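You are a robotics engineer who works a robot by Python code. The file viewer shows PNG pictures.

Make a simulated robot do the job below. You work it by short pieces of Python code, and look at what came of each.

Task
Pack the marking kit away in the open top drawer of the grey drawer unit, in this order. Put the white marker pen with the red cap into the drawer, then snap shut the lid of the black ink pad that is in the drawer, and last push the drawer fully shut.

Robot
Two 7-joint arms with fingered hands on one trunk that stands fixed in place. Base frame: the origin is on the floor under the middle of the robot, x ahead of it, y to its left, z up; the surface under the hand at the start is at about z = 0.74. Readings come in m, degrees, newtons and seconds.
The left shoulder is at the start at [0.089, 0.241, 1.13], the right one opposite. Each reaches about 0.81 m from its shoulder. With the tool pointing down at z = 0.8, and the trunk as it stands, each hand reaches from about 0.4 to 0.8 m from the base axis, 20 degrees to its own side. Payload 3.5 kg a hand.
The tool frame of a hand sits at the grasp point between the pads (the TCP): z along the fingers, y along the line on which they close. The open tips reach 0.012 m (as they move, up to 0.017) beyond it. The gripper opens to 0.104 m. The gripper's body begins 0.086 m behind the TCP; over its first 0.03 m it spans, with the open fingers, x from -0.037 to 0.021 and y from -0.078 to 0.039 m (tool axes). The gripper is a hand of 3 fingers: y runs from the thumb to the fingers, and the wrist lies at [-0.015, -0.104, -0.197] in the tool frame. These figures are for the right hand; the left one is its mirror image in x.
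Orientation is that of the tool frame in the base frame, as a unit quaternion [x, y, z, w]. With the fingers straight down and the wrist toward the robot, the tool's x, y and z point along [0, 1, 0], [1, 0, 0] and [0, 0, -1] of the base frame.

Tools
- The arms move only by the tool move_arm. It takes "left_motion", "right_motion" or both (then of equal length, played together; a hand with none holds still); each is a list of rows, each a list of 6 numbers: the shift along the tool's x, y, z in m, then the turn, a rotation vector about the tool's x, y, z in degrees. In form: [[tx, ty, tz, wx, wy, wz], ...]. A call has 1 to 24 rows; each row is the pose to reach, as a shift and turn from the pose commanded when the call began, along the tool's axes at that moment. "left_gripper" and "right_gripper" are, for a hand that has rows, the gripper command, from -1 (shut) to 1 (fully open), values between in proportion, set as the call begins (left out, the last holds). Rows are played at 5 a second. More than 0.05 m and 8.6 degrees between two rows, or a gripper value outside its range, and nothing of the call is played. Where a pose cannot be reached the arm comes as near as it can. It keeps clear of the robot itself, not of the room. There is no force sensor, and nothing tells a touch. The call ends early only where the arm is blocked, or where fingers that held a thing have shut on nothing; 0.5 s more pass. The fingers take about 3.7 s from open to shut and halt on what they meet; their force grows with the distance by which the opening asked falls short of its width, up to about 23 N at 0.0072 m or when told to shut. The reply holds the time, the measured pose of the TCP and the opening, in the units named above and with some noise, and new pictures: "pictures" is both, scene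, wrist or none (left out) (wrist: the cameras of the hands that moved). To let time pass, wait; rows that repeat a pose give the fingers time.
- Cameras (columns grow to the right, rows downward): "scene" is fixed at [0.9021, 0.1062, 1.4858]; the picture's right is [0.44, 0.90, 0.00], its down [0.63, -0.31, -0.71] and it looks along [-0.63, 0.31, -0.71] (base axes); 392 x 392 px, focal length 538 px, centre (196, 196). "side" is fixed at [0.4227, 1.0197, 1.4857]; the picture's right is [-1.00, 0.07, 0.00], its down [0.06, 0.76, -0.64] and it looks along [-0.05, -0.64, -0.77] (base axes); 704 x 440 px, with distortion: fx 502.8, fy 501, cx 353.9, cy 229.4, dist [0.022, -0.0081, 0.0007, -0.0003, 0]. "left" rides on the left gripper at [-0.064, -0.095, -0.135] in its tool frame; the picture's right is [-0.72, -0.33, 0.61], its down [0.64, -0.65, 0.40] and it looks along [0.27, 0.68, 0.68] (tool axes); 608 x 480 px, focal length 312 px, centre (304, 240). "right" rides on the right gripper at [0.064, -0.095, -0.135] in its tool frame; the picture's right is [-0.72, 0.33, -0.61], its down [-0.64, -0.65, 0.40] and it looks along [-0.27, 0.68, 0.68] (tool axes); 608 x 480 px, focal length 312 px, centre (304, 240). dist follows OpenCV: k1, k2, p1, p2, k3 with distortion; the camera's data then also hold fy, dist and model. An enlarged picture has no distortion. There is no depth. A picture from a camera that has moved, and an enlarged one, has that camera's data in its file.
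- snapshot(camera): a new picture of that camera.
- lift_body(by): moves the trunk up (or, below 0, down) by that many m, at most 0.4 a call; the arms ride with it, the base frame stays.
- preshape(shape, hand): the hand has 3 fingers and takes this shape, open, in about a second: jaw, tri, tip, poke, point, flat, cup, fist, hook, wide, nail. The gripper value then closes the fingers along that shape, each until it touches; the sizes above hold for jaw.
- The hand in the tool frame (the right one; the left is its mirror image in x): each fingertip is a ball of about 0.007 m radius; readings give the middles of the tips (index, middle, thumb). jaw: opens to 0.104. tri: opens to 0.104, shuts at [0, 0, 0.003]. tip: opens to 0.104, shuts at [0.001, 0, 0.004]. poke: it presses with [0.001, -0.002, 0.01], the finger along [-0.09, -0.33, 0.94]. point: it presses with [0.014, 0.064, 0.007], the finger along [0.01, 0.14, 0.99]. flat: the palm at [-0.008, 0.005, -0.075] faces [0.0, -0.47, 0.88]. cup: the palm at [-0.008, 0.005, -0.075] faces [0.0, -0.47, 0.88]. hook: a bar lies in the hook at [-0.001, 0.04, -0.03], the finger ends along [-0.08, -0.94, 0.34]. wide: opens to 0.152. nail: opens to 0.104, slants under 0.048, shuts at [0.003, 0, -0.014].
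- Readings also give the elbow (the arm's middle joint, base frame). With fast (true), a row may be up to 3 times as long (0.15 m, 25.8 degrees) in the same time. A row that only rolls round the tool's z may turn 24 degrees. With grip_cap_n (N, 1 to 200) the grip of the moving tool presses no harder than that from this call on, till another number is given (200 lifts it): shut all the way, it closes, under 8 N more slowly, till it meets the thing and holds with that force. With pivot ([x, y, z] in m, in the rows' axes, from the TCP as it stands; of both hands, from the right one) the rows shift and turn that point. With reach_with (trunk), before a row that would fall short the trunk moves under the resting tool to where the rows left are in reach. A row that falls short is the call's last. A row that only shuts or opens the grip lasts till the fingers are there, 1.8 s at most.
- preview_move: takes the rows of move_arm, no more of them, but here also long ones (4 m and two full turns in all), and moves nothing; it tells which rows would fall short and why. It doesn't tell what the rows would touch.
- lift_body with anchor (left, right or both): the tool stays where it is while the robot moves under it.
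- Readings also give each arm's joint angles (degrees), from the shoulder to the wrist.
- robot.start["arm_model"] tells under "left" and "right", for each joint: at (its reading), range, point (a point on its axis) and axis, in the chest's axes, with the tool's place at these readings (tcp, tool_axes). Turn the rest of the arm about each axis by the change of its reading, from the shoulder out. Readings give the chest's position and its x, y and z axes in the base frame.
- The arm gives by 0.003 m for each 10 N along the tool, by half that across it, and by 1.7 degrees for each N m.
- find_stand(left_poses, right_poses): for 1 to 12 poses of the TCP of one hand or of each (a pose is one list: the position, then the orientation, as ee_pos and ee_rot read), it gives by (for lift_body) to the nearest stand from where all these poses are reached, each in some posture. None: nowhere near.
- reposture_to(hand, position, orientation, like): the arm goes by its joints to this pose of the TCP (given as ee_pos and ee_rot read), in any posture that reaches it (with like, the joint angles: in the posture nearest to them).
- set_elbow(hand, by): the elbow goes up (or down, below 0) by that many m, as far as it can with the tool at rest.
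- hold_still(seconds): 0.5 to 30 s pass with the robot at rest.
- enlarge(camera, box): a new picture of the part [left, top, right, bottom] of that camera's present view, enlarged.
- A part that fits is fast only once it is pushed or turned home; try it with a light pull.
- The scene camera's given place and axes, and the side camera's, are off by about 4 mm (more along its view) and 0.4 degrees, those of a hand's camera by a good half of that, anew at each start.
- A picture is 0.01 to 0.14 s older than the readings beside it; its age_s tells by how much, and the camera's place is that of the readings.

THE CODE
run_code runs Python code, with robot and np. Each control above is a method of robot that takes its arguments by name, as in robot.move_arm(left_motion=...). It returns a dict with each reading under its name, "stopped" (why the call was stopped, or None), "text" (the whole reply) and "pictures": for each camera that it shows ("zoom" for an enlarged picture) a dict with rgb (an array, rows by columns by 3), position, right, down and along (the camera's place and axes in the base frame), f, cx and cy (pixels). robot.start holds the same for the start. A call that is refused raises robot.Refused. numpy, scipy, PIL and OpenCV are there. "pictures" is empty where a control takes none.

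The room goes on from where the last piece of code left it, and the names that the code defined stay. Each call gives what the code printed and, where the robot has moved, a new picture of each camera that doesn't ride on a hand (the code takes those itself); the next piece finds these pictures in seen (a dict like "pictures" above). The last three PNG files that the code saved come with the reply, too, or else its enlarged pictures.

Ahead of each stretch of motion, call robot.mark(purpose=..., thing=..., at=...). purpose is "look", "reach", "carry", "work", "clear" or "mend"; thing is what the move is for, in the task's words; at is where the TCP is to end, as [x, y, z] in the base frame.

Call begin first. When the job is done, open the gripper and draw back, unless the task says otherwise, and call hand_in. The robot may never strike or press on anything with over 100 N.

Request:
begin()

```text
The code runs in /workdir/runs/start0.
time: 0.0
left_ee_pos: [0.3776, 0.4235, 1.0241]
left_ee_rot: [0.707, 0.708, -0.001, 0.0]
left_grip_width: 0.1038
left_shape: jaw
left_fingertips: [[-0.0066, 0.0583, 0.0037], [0.0118, 0.0591, 0.0038], [0.0001, -0.0588, 0.0025]]
left_joint angles: [-4.9, 68.6, 52.8, 132.8, 79.2, -97.1, 25.0]
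left_elbow: [0.0801, 0.5303, 1.0396]
right_ee_pos: [0.5669, 0.0118, 0.878]
right_ee_rot: [0.707, 0.707, 0.0, 0.001]
right_grip_width: 0.1036
right_shape: jaw
right_fingertips: [[0.0061, 0.0575, 0.0028], [-0.011, 0.0591, 0.0039], [0.0002, -0.0589, 0.0023]]
right_joint angles: [82.9, 10.5, -77.8, 91.6, 36.1, -89.8, 75.0]
right_elbow: [0.3759, -0.2673, 1.0419]
trunk travel left (down, up): [-0.228, 0.526]
chest position: [0.0697, 0.0001, 1.1335]
chest axes: [[0.9813, 0.0, -0.1924], [0.0, 1.0, 0.0], [0.1924, 0.0, 0.9813]]
at 0 s; pictures: scene, side
```

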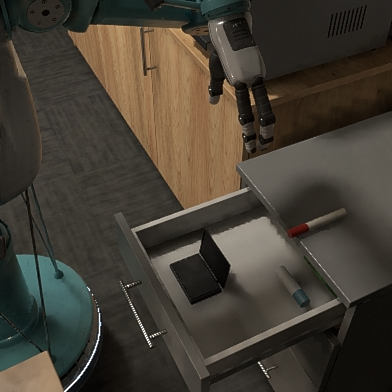

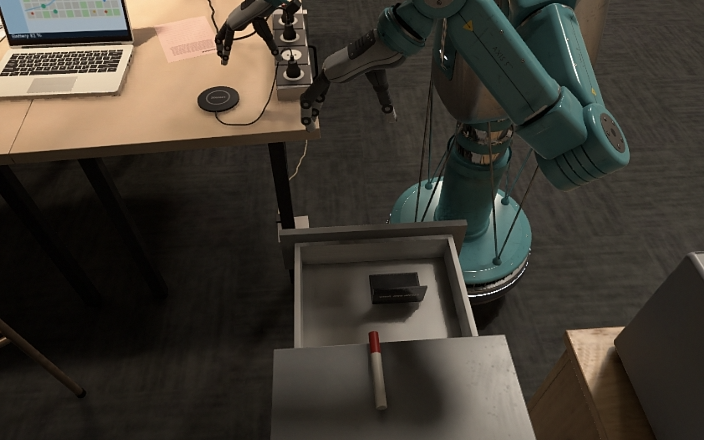

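```python
from PIL import Image
import os
print(robot.start.keys())
print(robot.start['arm_model'])
print(robot.start['text'])
def save(p,name,scale=1):
    im=Image.fromarray(np.asarray(p['rgb']).astype(np.uint8))
    if scale!=1: im=im.resize((int(im.width*scale),int(im.height*scale)),Image.LANCZOS)
    im.save(name)
for c in ['scene','side','left']:
    r=robot.snapshot(camera=c)
    p=r['pictures'][c]
    print(c,{k:v for k,v in p.items() if k!='rgb'})
    globals()['P_'+c]=p
save(P_scene,'scene.png',2.5);save(P_side,'side.png',2);save(P_left,'left.png',2)
```

```text
dict_keys(['stopped', 'text', 'time', 'left_ee_pos', 'left_ee_rot', 'left_grip_width', 'left_shape', 'left_fingertips', 'left_joint angles', 'left_elbow', 'right_ee_pos', 'right_ee_rot', 'right_grip_width', 'right_shape', 'right_fingertips', 'right_joint angles', 'right_elbow', 'trunk travel left (down, up)', 'chest position', 'chest axes', 'pictures', 'arm_model'])
{'left': {'at': [-4.87, 68.62, 52.8, 132.83, 79.24, -97.06, 25.03], 'range': [[-66.0, 170.0], [-23.0, 147.0], [-147.0, 147.0], [2.0, 144.0], [-164.0, 164.0], [-115.0, 115.0], [-172.0, 172.0]], 'point': [[0.02, 0.1735, 0.0], [0.02, 0.2405, 0.0], [0.0172, 0.3248, -0.0329], [0.0298, 0.5297, -0.0898], [0.0875, 0.5176, -0.0171], [0.1838, 0.438, 0.1251], [0.2248, 0.438, 0.0884]], 'axis': [[0.0, -1.0, 0.0], [0.9964, 0.0, -0.085], [0.031, -0.9312, 0.3632], [0.7458, -0.2204, -0.6286], [-0.509, 0.4202, -0.7512], [-0.2829, -0.9059, -0.3151], [-0.7442, 0.0001, 0.6679]], 'slides': [False, False, False, False, False, False, False], 'tcp': [0.3243, 0.4229, -0.0483], 'tool_axes': [[0.0003, 1.0, 0.0002], [0.9813, -0.0003, 0.1924], [0.1924, 0.0001, -0.9813]]}, 'right': {'at': [82.93, 10.53, -77.85, 91.58, 36.15, -89.77, 74.95], 'range': [[-66.0, 170.0], [-23.0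, 147.0], [-147.0, 147.0], [2.0, 144.0], [-164.0, 164.0], [-115.0, 115.0], [-172.0, 172.0]], 'point': [[0.02, -0.1735, 0.0], [0.02, -0.2405, 0.0], [0.1083, -0.257, -0.0109], [0.3201, -0.268, -0.0311], [0.364, -0.1864, -0.0175], [0.3973, -0.0036, 0.0185], [0.4383, -0.0036, -0.0182]], 'axis': [[0.0, -1.0, 0.0], [-0.1231, 0.0, -0.9924], [0.9757, -0.1827, -0.121], [0.0822, -0.207, 0.9749], [0.1762, 0.9658, 0.1902], [0.645, -0.2592, 0.7189], [0.7443, -0.0001, -0.6678]], 'slides': [False, False, False, False, False, False, False], 'tcp': [0.5378, 0.0115, -0.1549], 'tool_axes': [[-0.0002, 1.0, -0.0004], [0.9813, 0.0003, 0.1925], [0.1925, -0.0003, -0.9813]]}}
time: 0.0
left_ee_pos: [0.3776, 0.4235, 1.0241]
left_ee_rot: [0.707, 0.708, -0.001, 0.0]
left_grip_width: 0.1038
left_shape: jaw
left_fingertips: [[-0.0066, 0.0583, 0.0037], [0.0118, 0.0591, 0.0038], [0.0001, -0.0588, 0.0025]]
left_joint angles: [-4.9, 68.6, 52.8, 132.8, 79.2, -97.1, 25.0]
left_elbow: [0.0801, 0.5303, 1.0396]
right_ee_pos: [0.5669, 0.0118, 0.878]
right_ee_rot: [0.707, 0.707, 0.0, 0.001]
right_grip_width: 0.1036
right_shape: jaw
right_fingertips: [[0.0061, 0.0575, 0.0028], [-0.011, 0.0591, 0.0039], [0.0002, -0.0589, 0.0023]]
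right_joint angles: [82.9, 10.5, -77.8, 91.6, 36.1, -89.8, 75.0]
right_elbow: [0.3759, -0.2673, 1.0419]
trunk travel left (down, up): [-0.228, 0.526]
chest position: [0.0697, 0.0001, 1.1335]
chest axes: [[0.9813, 0.0, -0.1924], [0.0, 1.0, 0.0], [0.1924, 0.0, 0.9813]]
scene {'position': array([0.9021, 0.1062, 1.4858]), 'right': array([0.4432, 0.8964, 0.    ]), 'down': array([ 0.6332, -0.3131, -0.7078]), 'along': array([-0.6345,  0.3137, -0.7064]), 'f': 538.5, 'cx': 196.0, 'cy': 196.0, 'age_s': 0.064}
side {'position': array([0.4227, 1.0197, 1.4857]), 'right': array([-0.9972,  0.0742,  0.    ]), 'down': array([ 0.0569,  0.7641, -0.6425]), 'along': array([-0.0477, -0.6408, -0.7663]), 'f': 502.8, 'cx': 353.9, 'cy': 229.4, 'fy': 501.0, 'dist': array([ 0.022 , -0.0081,  0.0007, -0.0003,  0.    ]), 'model': 'radial', 'age_s': 0.106}
left {'position': array([0.2819, 0.3583, 1.1602]), 'right': array([-0.326 , -0.7197, -0.6131]), 'down': array([-0.6522,  0.6406, -0.4053]), 'along': array([ 0.6844,  0.2678, -0.6782]), 'f': 312.2, 'cx': 304.0, 'cy': 240.0, 'age_s': 0.017}
at 0 s; pictures: scene.png, side.png, left.png
```

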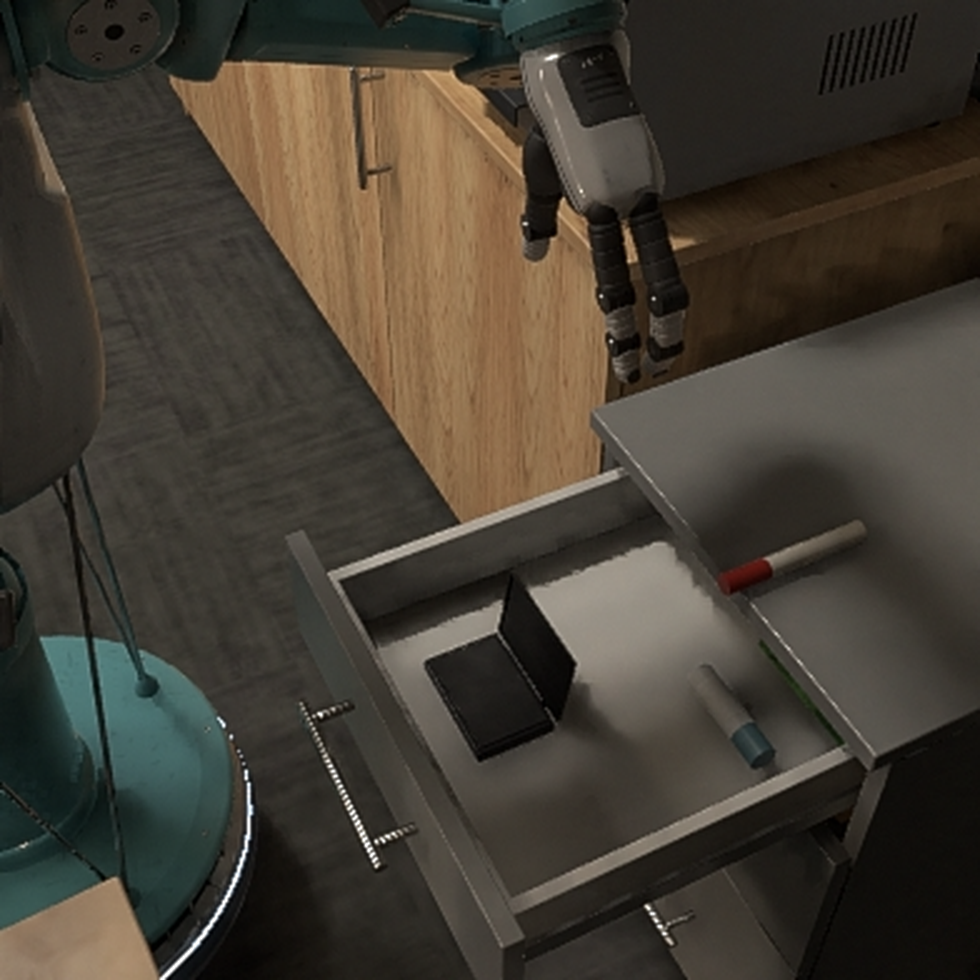

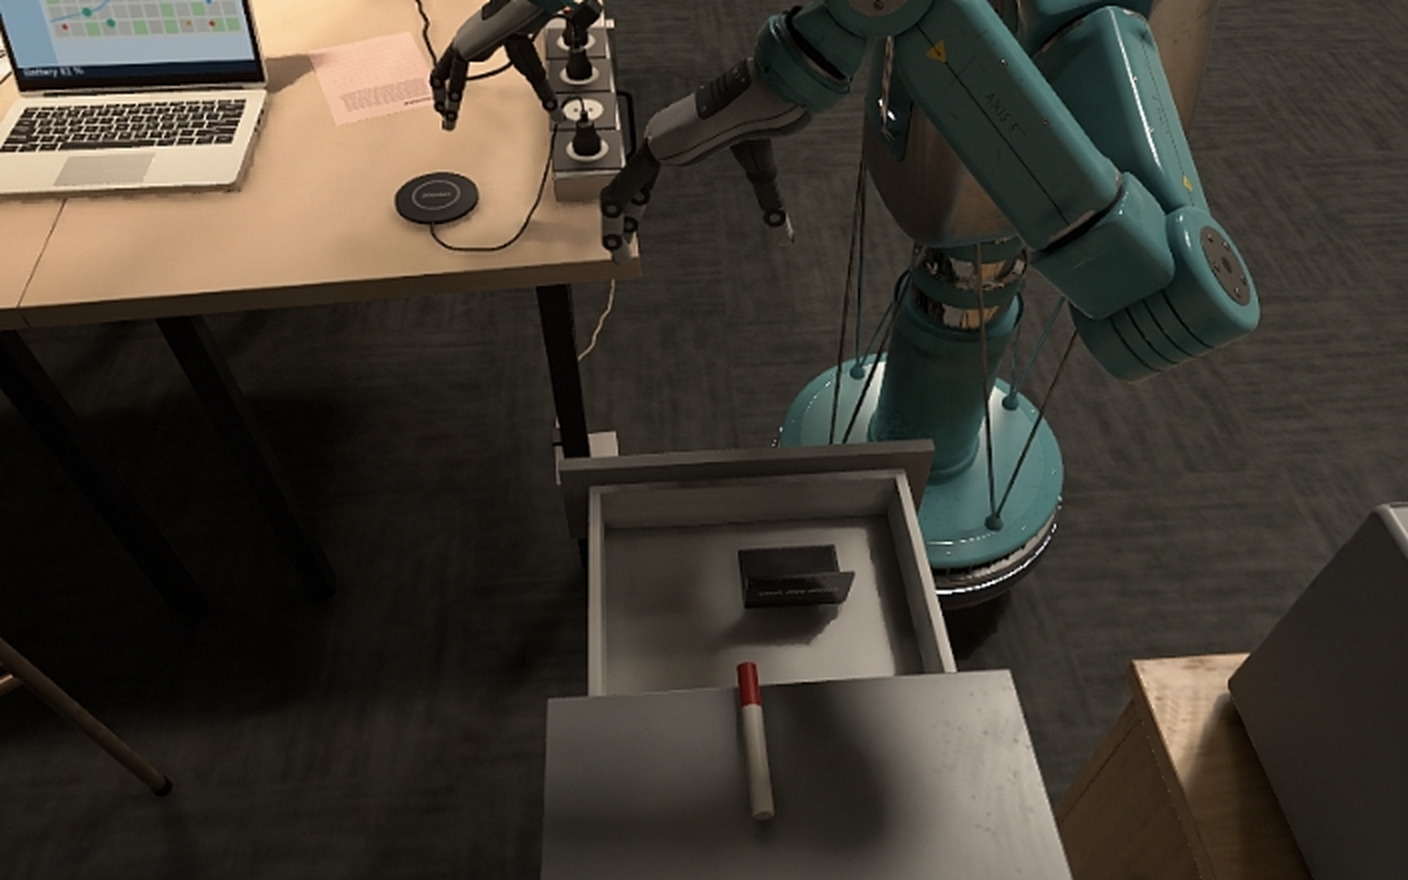

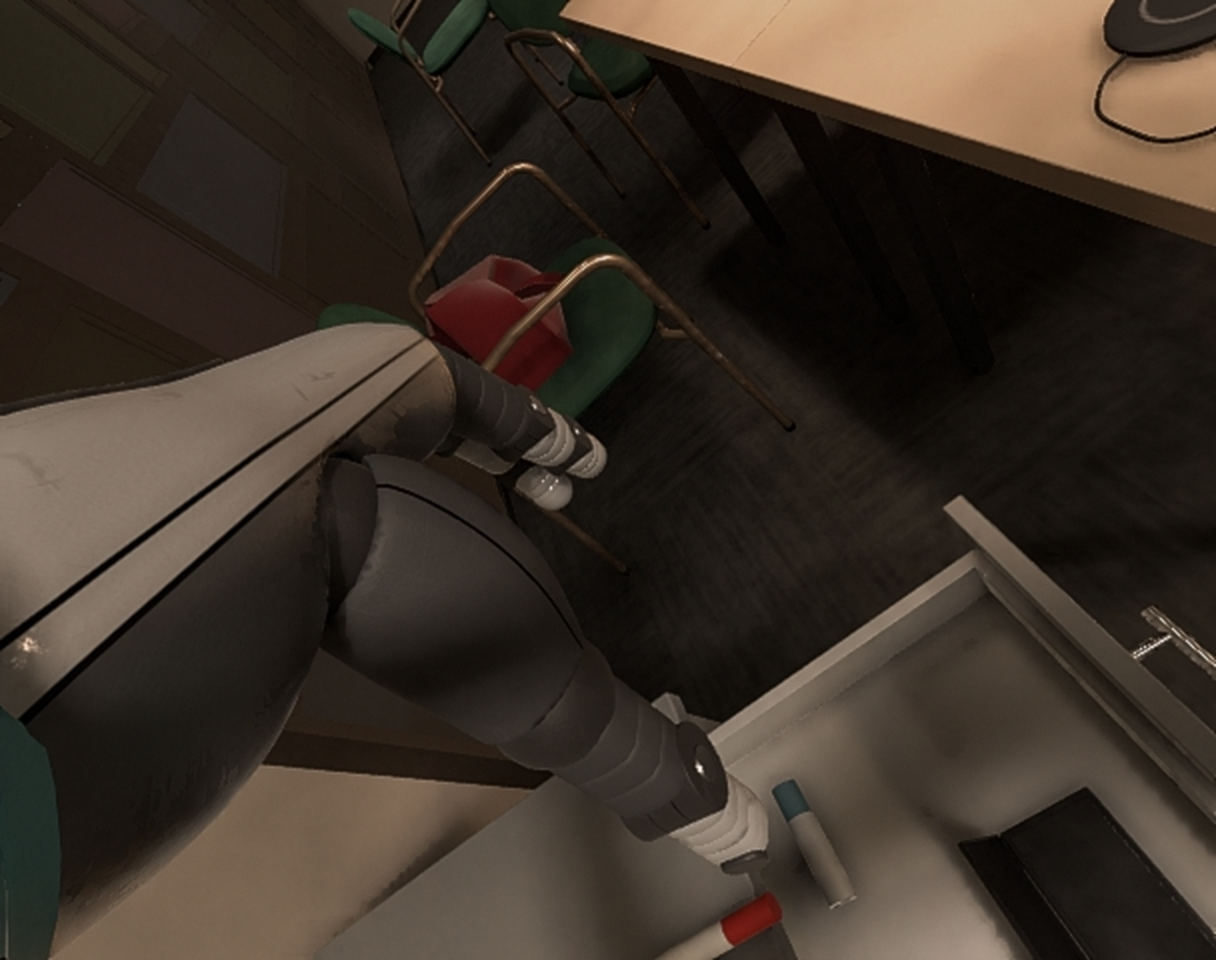

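```python
Z={}
def zoom(c,box,name):
    r=robot.enlarge(camera=c,box=box)
    p=r['pictures']['zoom']
    Z[name]=p
    print(name,p['rgb'].shape,{k:v for k,v in p.items() if k!='rgb'})
    save(p,name+'.png')
    return p
zoom('scene',[155,215,255,315],'s_pad')
zoom('side',[345,245,445,345],'d_pad')
zoom('scene',[265,185,365,325],'s_pen')
```

```text
s_pad (392, 392, 3) {'position': array([0.9021, 0.1062, 1.4858]), 'right': array([0.4432, 0.8964, 0.    ]), 'down': array([ 0.6332, -0.3131, -0.7078]), 'along': array([-0.6345,  0.3137, -0.7064]), 'f': 2110.9, 'cx': 160.7, 'cy': -74.5, 'age_s': 0.064}
d_pad (442, 704, 3) {'position': array([0.4227, 1.0197, 1.4857]), 'right': array([-0.9972,  0.0742,  0.    ]), 'down': array([ 0.0569,  0.7641, -0.6425]), 'along': array([-0.0477, -0.6408, -0.7663]), 'f': 2215.2, 'cx': 170.9, 'cy': -68.8, 'age_s': 0.106}
s_pen (392, 392, 3) {'position': array([0.9021, 0.1062, 1.4858]), 'right': array([0.4432, 0.8964, 0.    ]), 'down': array([ 0.6332, -0.3131, -0.7078]), 'along': array([-0.6345,  0.3137, -0.7064]), 'f': 1507.8, 'cx': -137.2, 'cy': 30.8, 'age_s': 0.064}
at 0 s; pictures: s_pad.png, d_pad.png, s_pen.png
```

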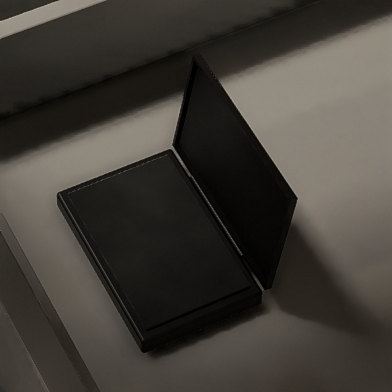

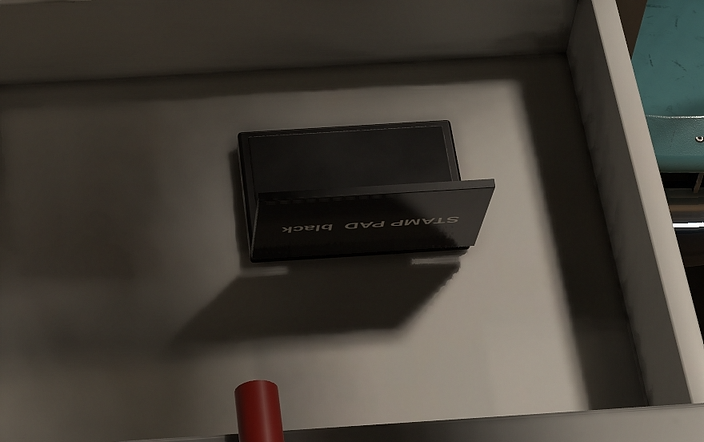

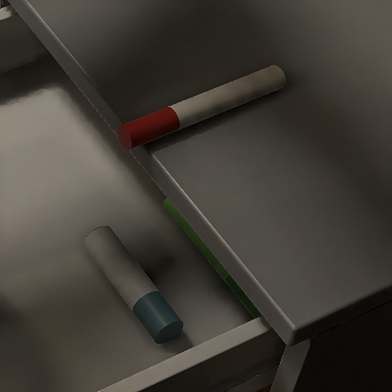

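```python
import cv2
def ray(p,u,v):
    f=p['f'];fy=p.get('fy',f)
    if 'dist' in p and p.get('dist') is not None:
        K=np.array([[f,0,p['cx']],[0,fy,p['cy']],[0,0,1]])
        x,y=cv2.undistortPoints(np.array([[[u,v]]],float),K,np.array(p['dist'],float))[0,0]
    else: x=(u-p['cx'])/f;y=(v-p['cy'])/fy
    d=np.array(p['along'])+x*np.array(p['right'])+y*np.array(p['down'])
    return np.array(p['position'],float),d/np.linalg.norm(d)
def tri(*obs):
    A=np.zeros((3,3));b=np.zeros(3);rs=[]
    for p,u,v in obs:
        o,d=ray(p,u,v);M=np.eye(3)-np.outer(d,d);A+=M;b+=M@o;rs.append((o,M))
    x=np.linalg.solve(A,b)
    return x.round(4),[round(float(np.linalg.norm(M@(x-o))),4) for o,M in rs]
def onz(p,u,v,z):
    o,d=ray(p,u,v);return (o+d*(z-o[2])/d[2]).round(4)
def proj(p,X):
    d=np.array(X)-p['position'];z=d@p['along'];x=d@p['right']/z;y=d@p['down']/z
    if p.get('dist') is not None:
        k1,k2,p1,p2,k3=p['dist'];r2=x*x+y*y;s=1+k1*r2+k2*r2**2+k3*r2**3
        x,y=x*s+2*p1*x*y+p2*(r2+2*x*x),y*s+p1*(r2+2*y*y)+2*p2*x*y
    return np.array([p['cx']+p['f']*x,p['cy']+p.get('fy',p['f'])*y])
def saveb(p,name,scale=2,gamma=0.6):
    a=np.asarray(p['rgb']).astype(float)/255
    a=(a**gamma*255).astype(np.uint8)
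    im=Image.fromarray(a);im=im.resize((int(im.width*scale),int(im.height*scale)),Image.LANCZOS);im.save(name)
zoom('side',[320,320,440,420],'d_pen')
zoom('side',[260,205,520,365],'d_dr')
zoom('scene',[100,150,370,392],'s_dr')
for n in ['d_pen','d_dr','s_dr']: saveb(Z[n],n+'.png',2)
```

```text
d_pen (442, 704, 3) {'position': array([0.4227, 1.0197, 1.4857]), 'right': array([-0.9972,  0.0742,  0.    ]), 'down': array([ 0.0569,  0.7641, -0.6425]), 'along': array([-0.0477, -0.6408, -0.7663]), 'f': 2226.3, 'cx': 236.5, 'cy': -402.2, 'age_s': 0.106}
d_dr (442, 704, 3) {'position': array([0.4227, 1.0197, 1.4857]), 'right': array([-0.9972,  0.0742,  0.    ]), 'down': array([ 0.0569,  0.7641, -0.6425]), 'along': array([-0.0477, -0.6408, -0.7663]), 'f': 1363.6, 'cx': 254.3, 'cy': 69.8, 'age_s': 0.106}
s_dr (392, 392, 3) {'position': array([0.9021, 0.1062, 1.4858]), 'right': array([0.4432, 0.8964, 0.    ]), 'down': array([ 0.6332, -0.3131, -0.7078]), 'along': array([-0.6345,  0.3137, -0.7064]), 'f': 781.8, 'cx': 139.4, 'cy': 107.4, 'age_s': 0.064}
at 0 s; pictures: d_pen.png, d_dr.png, s_dr.png
```

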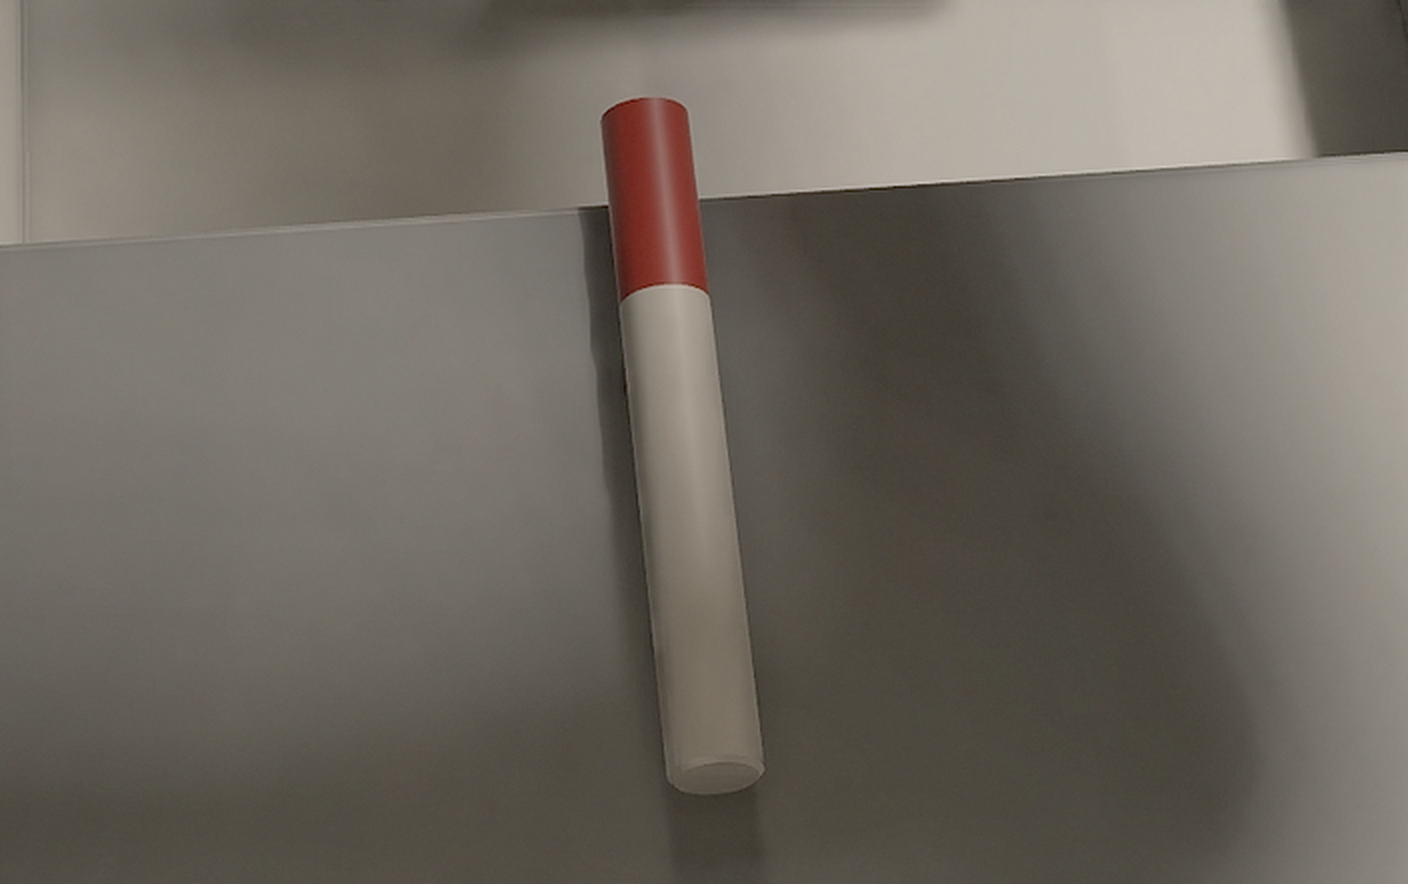

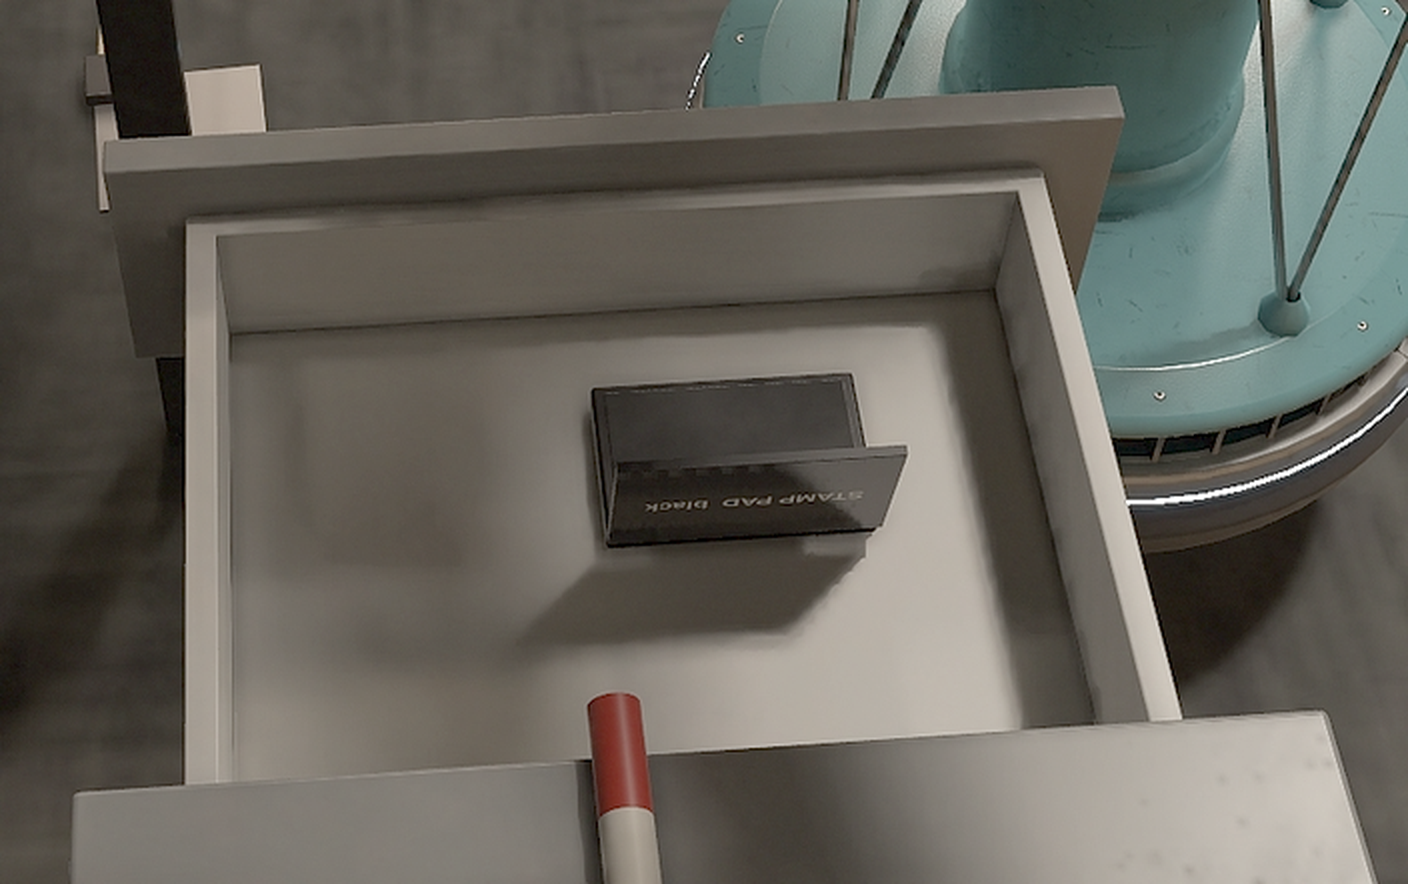

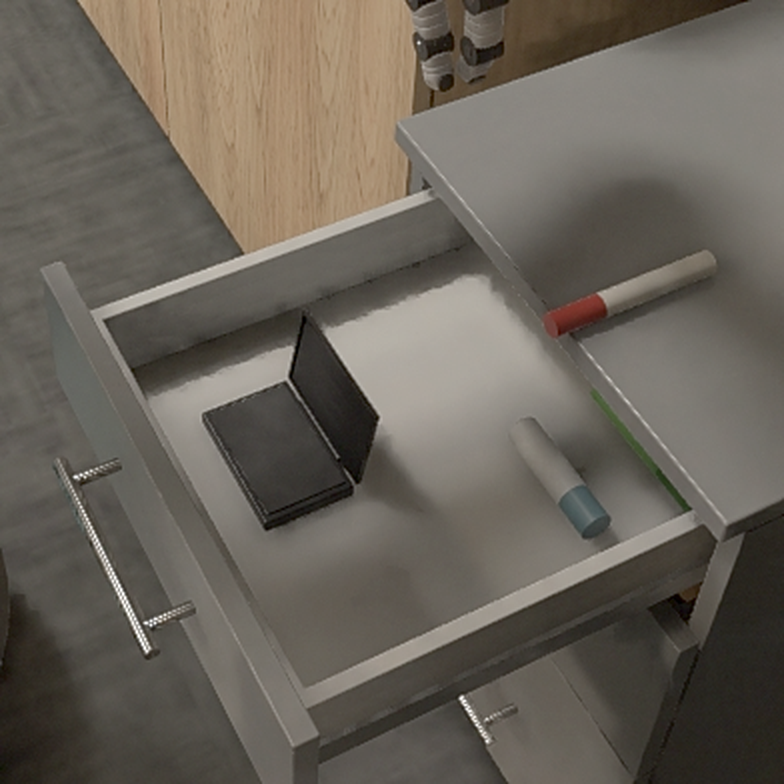

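```python
S=Z['s_dr'];D=Z['d_dr']
def T(n,s,d,l=None,S=S,D=D,k=2,kd=2):
    obs=[(S,s[0]/k,s[1]/k),(D,d[0]/kd,d[1]/kd)]
    if l: obs.append((P_left,l[0]/2,l[1]/2))
    r=tri(*obs);print(n,r);return r[0]
T('top corner near',(399,122),(1325,711))
T('top corner far',(724,527),(76,793))
T('front top near outer',(41,268),(1116,86))
T('front top near inner',(62,262),(1124,116))
T('front top far outer',(296,746),(104,142),(960,495))
T('front top far inner',(318,737),(106,173),(944,509))
T('box inner near top',(105,320),(1018,192))
T('box inner far top',(303,688),(217,236),(976,568))
T('box floor near',(133,370),(996,290))
T('pen red end',(551,325),(645,118),None,D=Z['d_pen'])
T('pen white end',(713,262),(716,776),None,D=Z['d_pen'])
kw=dict(S=Z['s_pad'],D=Z['d_pad'],k=1,kd=1)
T('lid top near',(196,54),(494,181),**kw)
T('lid top far',(296,198),(259,196),(961,843),**kw)
T('base front near',(57,193),(449,121),**kw)
T('base front far',(141,340),(239,133),(1087,789),**kw)
T('lid bottom far',(269,289),(251,260),**kw)
zoom('scene',[275,195,355,250],'s_pen2');saveb(Z['s_pen2'],'a.png',2.5)
saveb(Z['s_pad'],'b.png',2.5,0.45);saveb(Z['d_pad'],'c.png',2,0.45)
```

```text
top corner near (array([0.1169, 0.6014, 0.666 ]), [0.0017, 0.0017])
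top corner far (array([0.5325, 0.5988, 0.6622]), [0.0015, 0.0015])
front top near outer (array([0.1165, 0.2999, 0.6394]), [0.0022, 0.0022])
front top near inner (array([0.1168, 0.3161, 0.6389]), [0.0019, 0.0019])
front top far outer (array([0.5308, 0.2986, 0.6363]), [0.0025, 0.003, 0.0037])
front top far inner (array([0.5302, 0.3137, 0.6339]), [0.0018, 0.0027, 0.0031])
box inner near top (array([0.1597, 0.3305, 0.6107]), [0.0014, 0.0014])
box inner far top (array([0.487 , 0.3268, 0.6066]), [0.002, 0.0036, 0.0034])
box floor near (array([0.1667, 0.3435, 0.5574]), [0.0022, 0.0022])
pen red end (array([0.3542, 0.5865, 0.6752]), [0.0016, 0.0016])
pen white end (array([0.3553, 0.7217, 0.6763]), [0.0008, 0.0008])
lid top near (array([0.2298, 0.4615, 0.6269]), [0.0019, 0.0019])
lid top far (array([0.3367, 0.4605, 0.6238]), [0.0029, 0.0036, 0.0043])
base front near (array([0.2302, 0.376 , 0.5539]), [0.0021, 0.0021])
base front far (array([0.3354, 0.3745, 0.5515]), [0.0018, 0.0044, 0.0035])
lid bottom far (array([0.3392, 0.4509, 0.5542]), [0.0024, 0.0024])
s_pen2 (392, 392, 3) {'position': array([0.9021, 0.1062, 1.4858]), 'right': array([0.4432, 0.8964, 0.    ]), 'down': array([ 0.6332, -0.3131, -0.7078]), 'along': array([-0.6345,  0.3137, -0.7064]), 'f': 2638.7, 'cx': -387.1, 'cy': 66.1, 'age_s': 0.064}
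at 0 s; pictures: a.png, b.png, c.png
```

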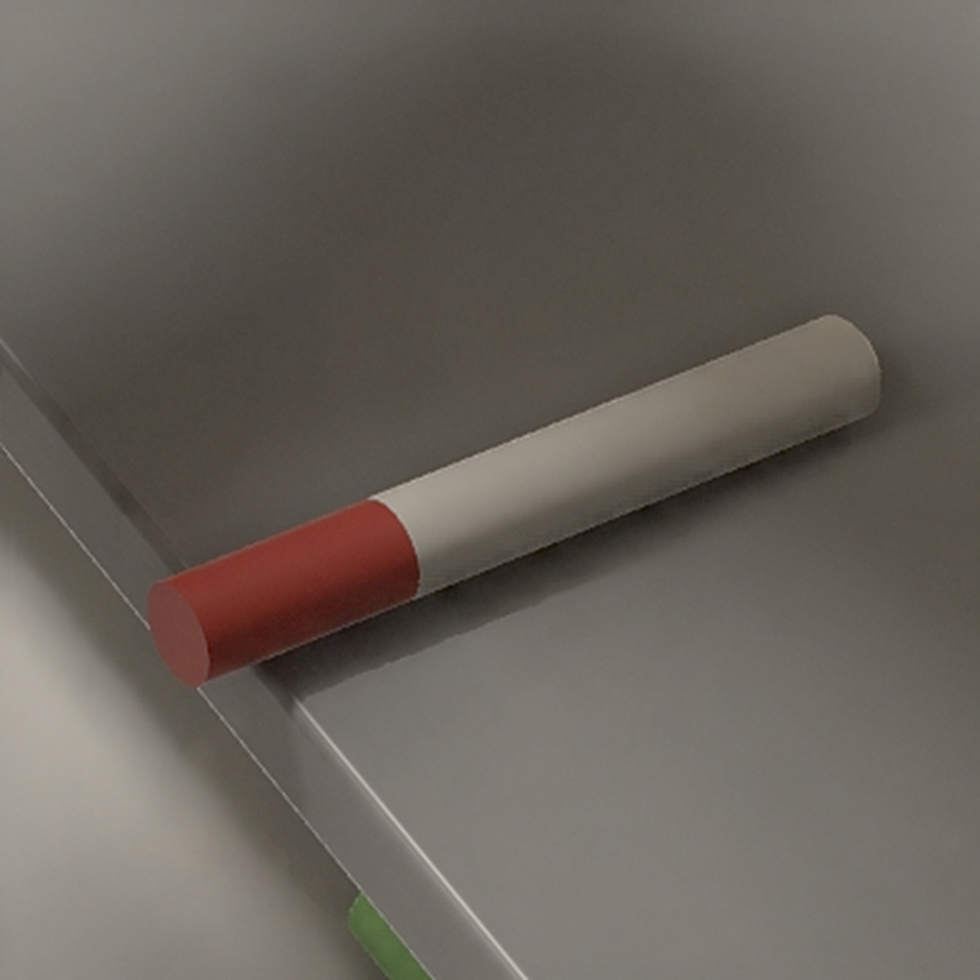

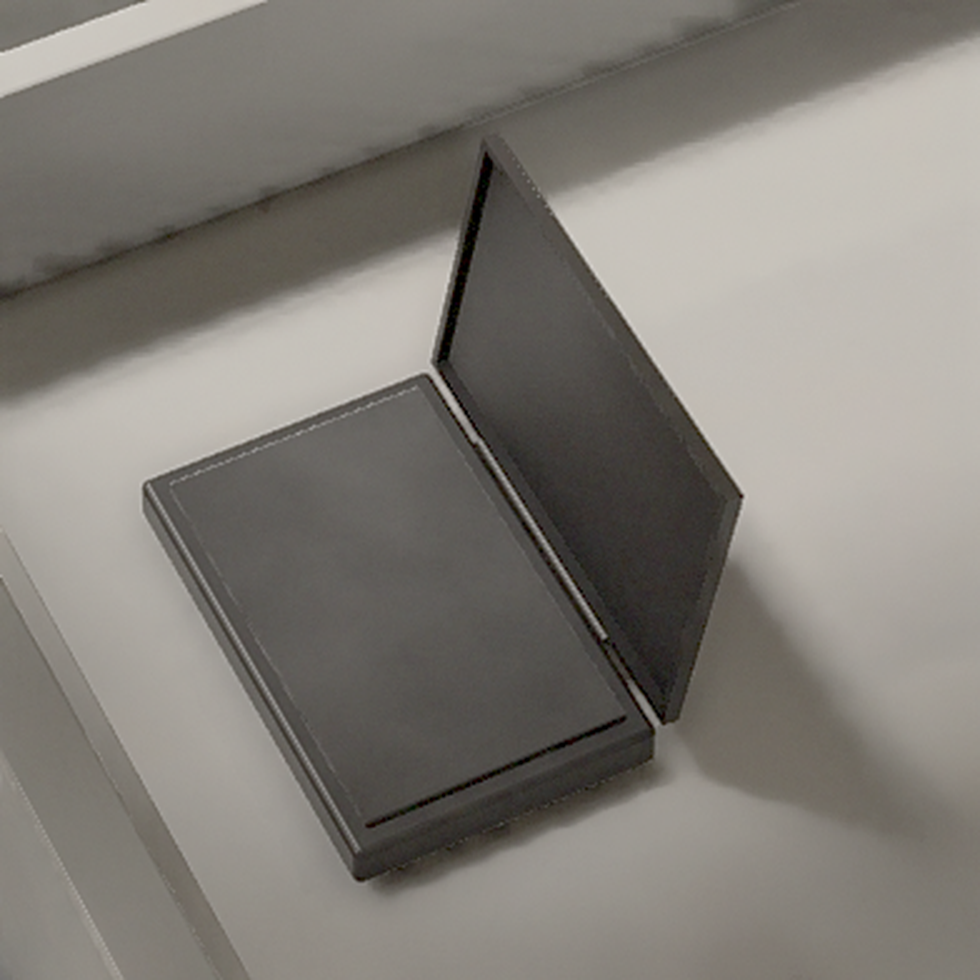

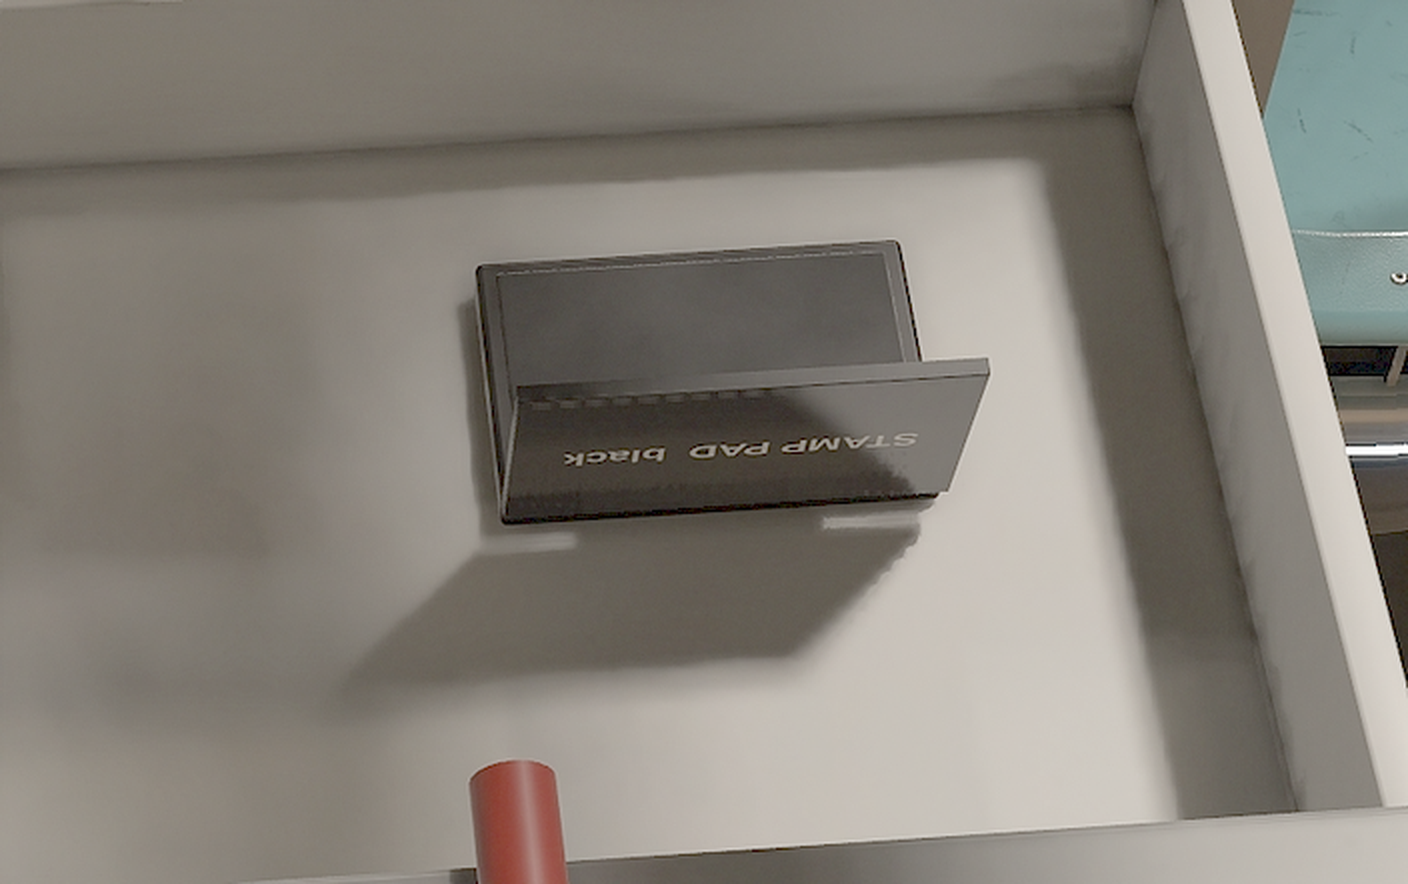

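```python
from scipy.spatial.transform import Rotation as Rot, Slerp
def onplane(p,u,v,ax,val):
    o,d=ray(p,u,v);return (o+d*(val-o[ax])/d[ax]).round(4)
print('floor near',onplane(D,996/2,290/2,1,0.3305),'far',onplane(D,230/2,333/2,1,0.328))
print('check top',onplane(D,1018/2,192/2,1,0.3305),onplane(D,217/2,236/2,1,0.328))
print('glue cap',tri((S,596/2,527/2),(P_left,784/2,784/2)),'glue end',tri((S,521/2,426/2),(P_left,843/2,902/2)))
print('handle far end',tri((S,151/2,654/2),(P_left,1146/2,611/2)))
print('handle posts',onplane(S,118/2,464/2,1,0.299),onplane(S,190/2,608/2,1,0.299))
print('desk corner',tri((P_scene,119/2.5,879/2.5),(P_side,638/2,256/2)))
print('wood corner',tri((P_scene,612/2.5,262/2.5),(P_side,1132/2,661/2)))
print('pen red',tri((Z['s_pen2'],179/2.5,635/2.5),(Z['d_pen'],645/2,118/2),(P_left,775/2,907/2)))
print('pen white',tri((Z['s_pen2'],850/2.5,365/2.5),(Z['d_pen'],716/2,775/2)))
print('pen dia',98/2/2226*((np.array([.355,.72,.675])-P_side['position'])@P_side['along']))
print('microwave corner',onz(P_side,1229/2,685/2,0.66))
cmd={'p':np.array(robot.start['left_ee_pos']),'R':Rot.from_quat(robot.start['left_ee_rot'])}
R0=Rot.from_matrix(np.array([[0,1,0],[1,0,0],[0,0,-1]]).T)
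def rows_of(poses):
    return [list(map(float,np.r_[cmd['R'].inv().apply(np.array(p)-cmd['p']),(cmd['R'].inv()*R).as_rotvec(degrees=True)])) for p,R in poses]
def preview(poses):
    r=robot.preview_move(left_motion=rows_of(poses));print(r['text']);return r
preview([([.355,.654,.74],R0),([.355,.654,.68],R0),([.355,.654,.73],R0),([.41,.42,.70],R0),([.41,.42,.555],R0),([.41,.42,.66],R0),([.283,.49,.66],R0),([.283,.485,.61],R0),([.283,.385,.565],R0)])
zoom('side',[280,60,420,150],'d_hand');zoom('scene',[195,70,295,170],'s_hand');zoom('scene',[110,260,190,360],'s_handle')
for n in ['d_hand','s_hand','s_handle']: saveb(Z[n],n+'.png',2)
```

```text
floor near [0.1604 0.3305 0.5418] far [0.4905 0.328  0.5406]
check top [0.1606 0.3305 0.6092] [0.4905 0.328  0.6079]
glue cap (array([0.442 , 0.5796, 0.553 ]), [0.0029, 0.0029]) glue end (array([0.3443, 0.5805, 0.5543]), [0.002, 0.002])
handle far end (array([0.4038, 0.2596, 0.5712]), [0.0007, 0.0007])
handle posts [0.2514 0.299  0.5655] [0.3779 0.299  0.5594]
desk corner (array([0.4345, 0.0867, 0.7438]), [0.0003, 0.0003])
wood corner (array([0.0541, 0.652 , 0.7709]), [0.0051, 0.0051])
pen red (array([0.3515, 0.5852, 0.6706]), [0.0024, 0.0037, 0.0039])
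pen white (array([0.3544, 0.7206, 0.6751]), [0.0017, 0.0017])
pen dia 0.017973632767295595
microwave corner [-0.075   0.6285  0.66  ]
every row is in reach
left fingertips at the last pose, as now bent (base frame): [[0.342, 0.379, 0.562], [0.343, 0.396, 0.561], [0.225, 0.385, 0.563]]
d_hand (442, 704, 3) {'position': array([0.4227, 1.0197, 1.4857]), 'right': array([-0.9972,  0.0742,  0.    ]), 'down': array([ 0.0569,  0.7641, -0.6425]), 'along': array([-0.0477, -0.6408, -0.7663]), 'f': 2465.4, 'cx': 370.9, 'cy': 832.0, 'age_s': 0.106}
s_hand (392, 392, 3) {'position': array([0.9021, 0.1062, 1.4858]), 'right': array([0.4432, 0.8964, 0.    ]), 'down': array([ 0.6332, -0.3131, -0.7078]), 'along': array([-0.6345,  0.3137, -0.7064]), 'f': 2110.9, 'cx': 3.9, 'cy': 493.9, 'age_s': 0.064}
s_handle (392, 392, 3) {'position': array([0.9021, 0.1062, 1.4858]), 'right': array([0.4432, 0.8964, 0.    ]), 'down': array([ 0.6332, -0.3131, -0.7078]), 'along': array([-0.6345,  0.3137, -0.7064]), 'f': 2110.9, 'cx': 376.3, 'cy': -250.9, 'age_s': 0.064}
at 0 s; pictures: scene, side, d_hand.png, s_hand.png, s_handle.png
```

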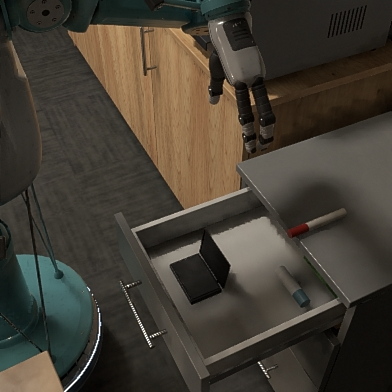

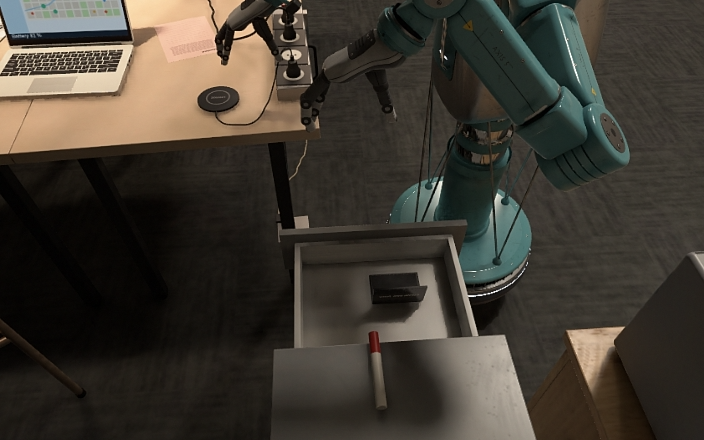

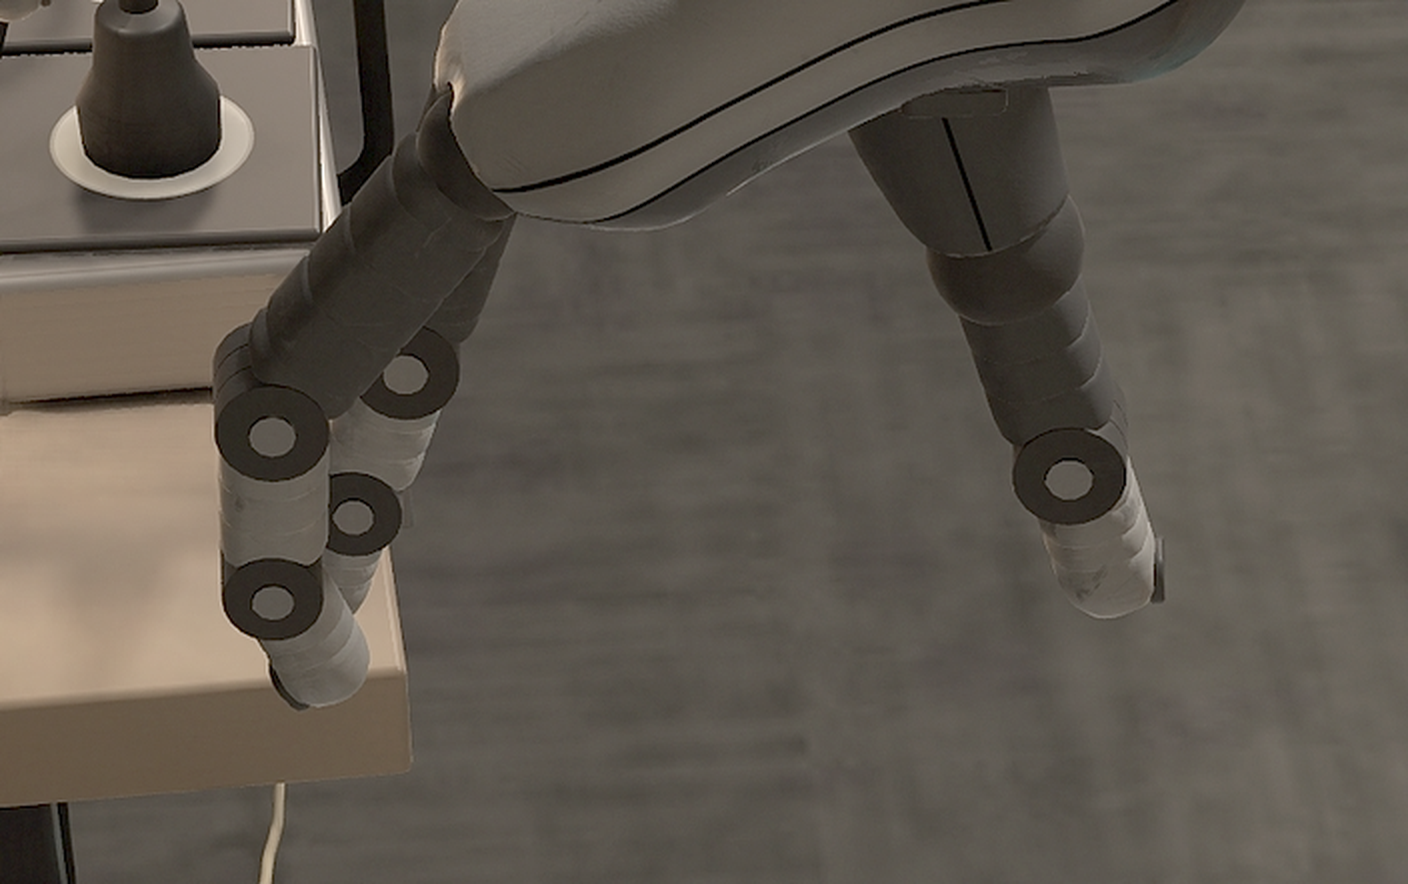

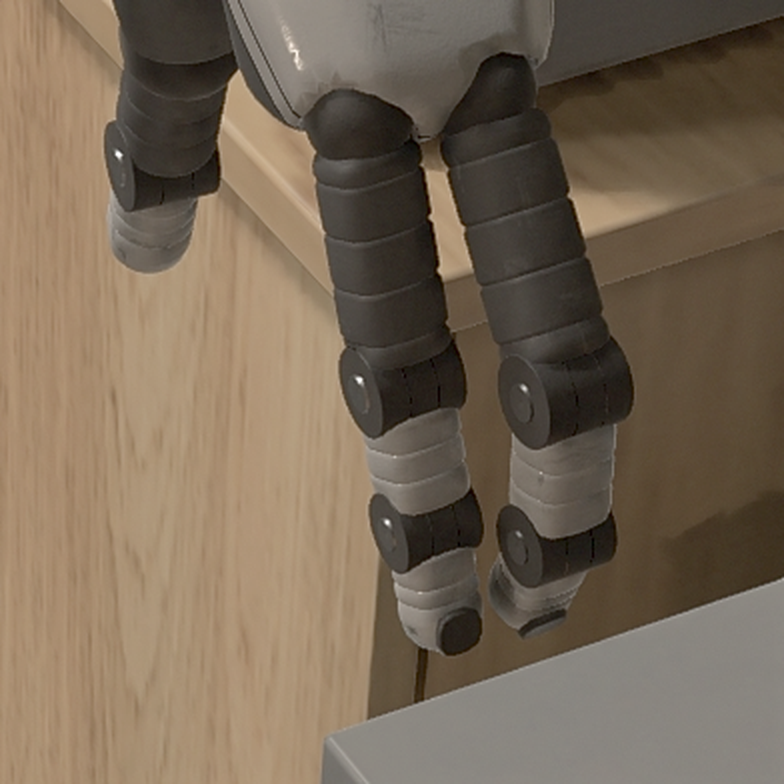

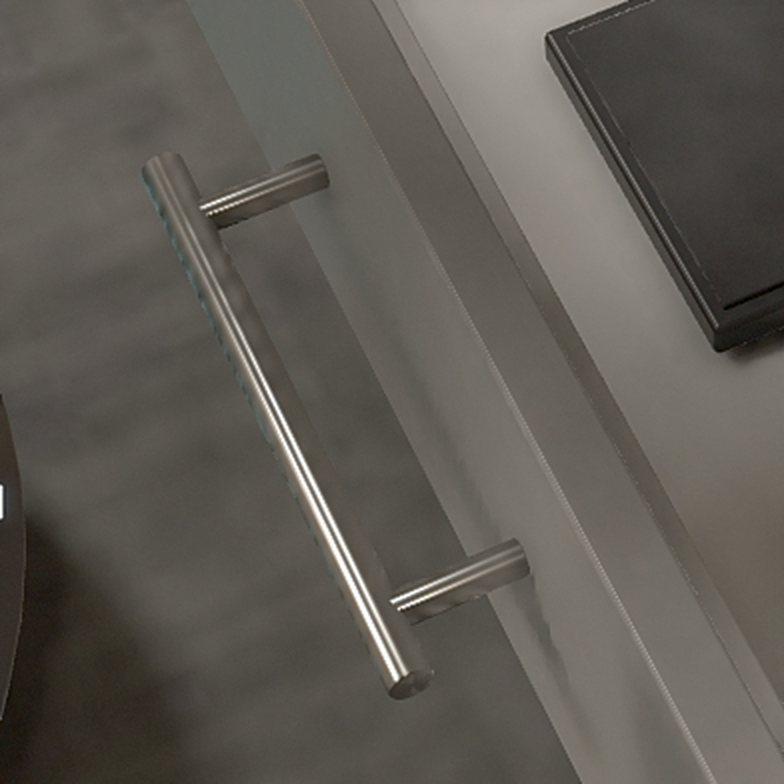

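```python
def tips(r):
    return Rot.from_quat(r['left_ee_rot']).apply(np.array(r['left_fingertips']))+np.array(r['left_ee_pos'])
for t in tips(robot.start): print(t.round(4),(proj(Z['s_hand'],t)*2).round(),(proj(Z['d_hand'],t)*2).round())
def bez(ps,t):
    ps=[np.array(p,float) for p in ps]
    while len(ps)>1: ps=[(1-t)*a+t*b for a,b in zip(ps[:-1],ps[1:])]
    return ps[0]
def path(ctrl,R1,n,ease=0.6,p0=None,Rs=None):
    p0=cmd['p'] if p0 is None else p0;Rs=cmd['R'] if Rs is None else Rs
    ts=np.linspace(0,1,400);pts=np.array([bez([p0]+list(ctrl),t) for t in ts])
    s=np.r_[0,np.cumsum(np.linalg.norm(np.diff(pts,axis=0),axis=1))];s/=s[-1]
    sl=Slerp([0,1],Rot.concatenate([Rs,R1]));out=[]
    for i in range(1,n+1):
        u=i/n;u=min(1,(1-ease)*u+ease*(3*u*u-2*u**3))
        out.append((np.array([np.interp(u,s,pts[:,k]) for k in range(3)]),sl(u)))
    return out
def show(r):
    print('stopped',r['stopped'],'t',r['time']);
    for k in ['left_ee_pos','left_ee_rot','left_grip_width','left_fingertips','left_joint angles','left_elbow','chest position']: print(' ',k,r[k])
def go(poses,grip=None,**kw):
    global last
    a=dict(left_motion=rows_of(poses),**kw)
    if grip is not None: a['left_gripper']=grip
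    r=robot.move_arm(**a);last=r
    if r['stopped']:
        print(r['text']);cmd['p']=np.array(r['left_ee_pos']);cmd['R']=Rot.from_quat(r['left_ee_rot'])
    else: cmd['p']=np.array(poses[-1][0],float);cmd['R']=poses[-1][1]
    show(r);return r
def gv(w): return -1+2*w/0.104
robot.mark(purpose='reach',thing='white marker pen with the red cap',at=[.353,.652,.715])
r=go(path([[.365,.56,.93],[.353,.652,.83],[.353,.652,.715]],R0,13),grip=gv(0.042),pictures='wrist')
W1=r['pictures']['left'];saveb(W1,'w.png',2)
zoom('side',[320,320,440,420],'d1');zoom('scene',[275,170,365,260],'s1')
saveb(Z['d1'],'a.png',2);saveb(Z['s1'],'b.png',2.5)
for t in tips(r): print(t.round(4),(proj(Z['s1'],t)*2.5).round(),(proj(Z['d1'],t)*2).round(),(proj(W1,t)*2).round())
```

```text
[0.4359 0.417  1.0203] [429. 619.] [357. 596.]
[0.4367 0.4354 1.0202] [523. 592.] [355. 674.]
[0.3188 0.4235 1.0217] [145. 246.] [1136.  579.]
stopped None t 3.1
  left_ee_pos [0.3533, 0.6519, 0.7158]
  left_ee_rot [0.707, 0.707, -0.001, 0.0]
  left_grip_width 0.0424
  left_fingertips [[-0.0061, 0.0283, 0.0039], [0.0105, 0.0284, 0.0046], [0.0007, -0.0289, 0.0033]]
  left_joint angles [-3.5, 44.0, 42.0, 71.1, 68.9, -65.0, -48.7]
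  left_elbow [0.0579, 0.464, 0.9287]
  chest position [0.0696, 0.0001, 1.1336]
d1 (442, 704, 3) {'position': array([0.4227, 1.0197, 1.4857]), 'right': array([-0.9972,  0.0742,  0.    ]), 'down': array([ 0.0569,  0.7641, -0.6425]), 'along': array([-0.0477, -0.6408, -0.7663]), 'f': 2226.3, 'cx': 236.5, 'cy': -402.2, 'age_s': 0.118}
s1 (392, 392, 3) {'position': array([0.9021, 0.1062, 1.4858]), 'right': array([0.4432, 0.8964, 0.    ]), 'down': array([ 0.6332, -0.3131, -0.7078]), 'along': array([-0.6345,  0.3137, -0.7064]), 'f': 2345.5, 'cx': -344.1, 'cy': 113.2, 'age_s': 0.076}
[0.3816 0.6458 0.7119] [558. 559.] [544. 311.] [620. 521.]
[0.3817 0.6624 0.7111] [633. 532.] [551. 396.] [583. 554.]
[0.3244 0.6526 0.7125] [404. 339.] [852. 322.] [677. 697.]
at 3 s; pictures: scene, side, s1.png, a.png, b.png
```

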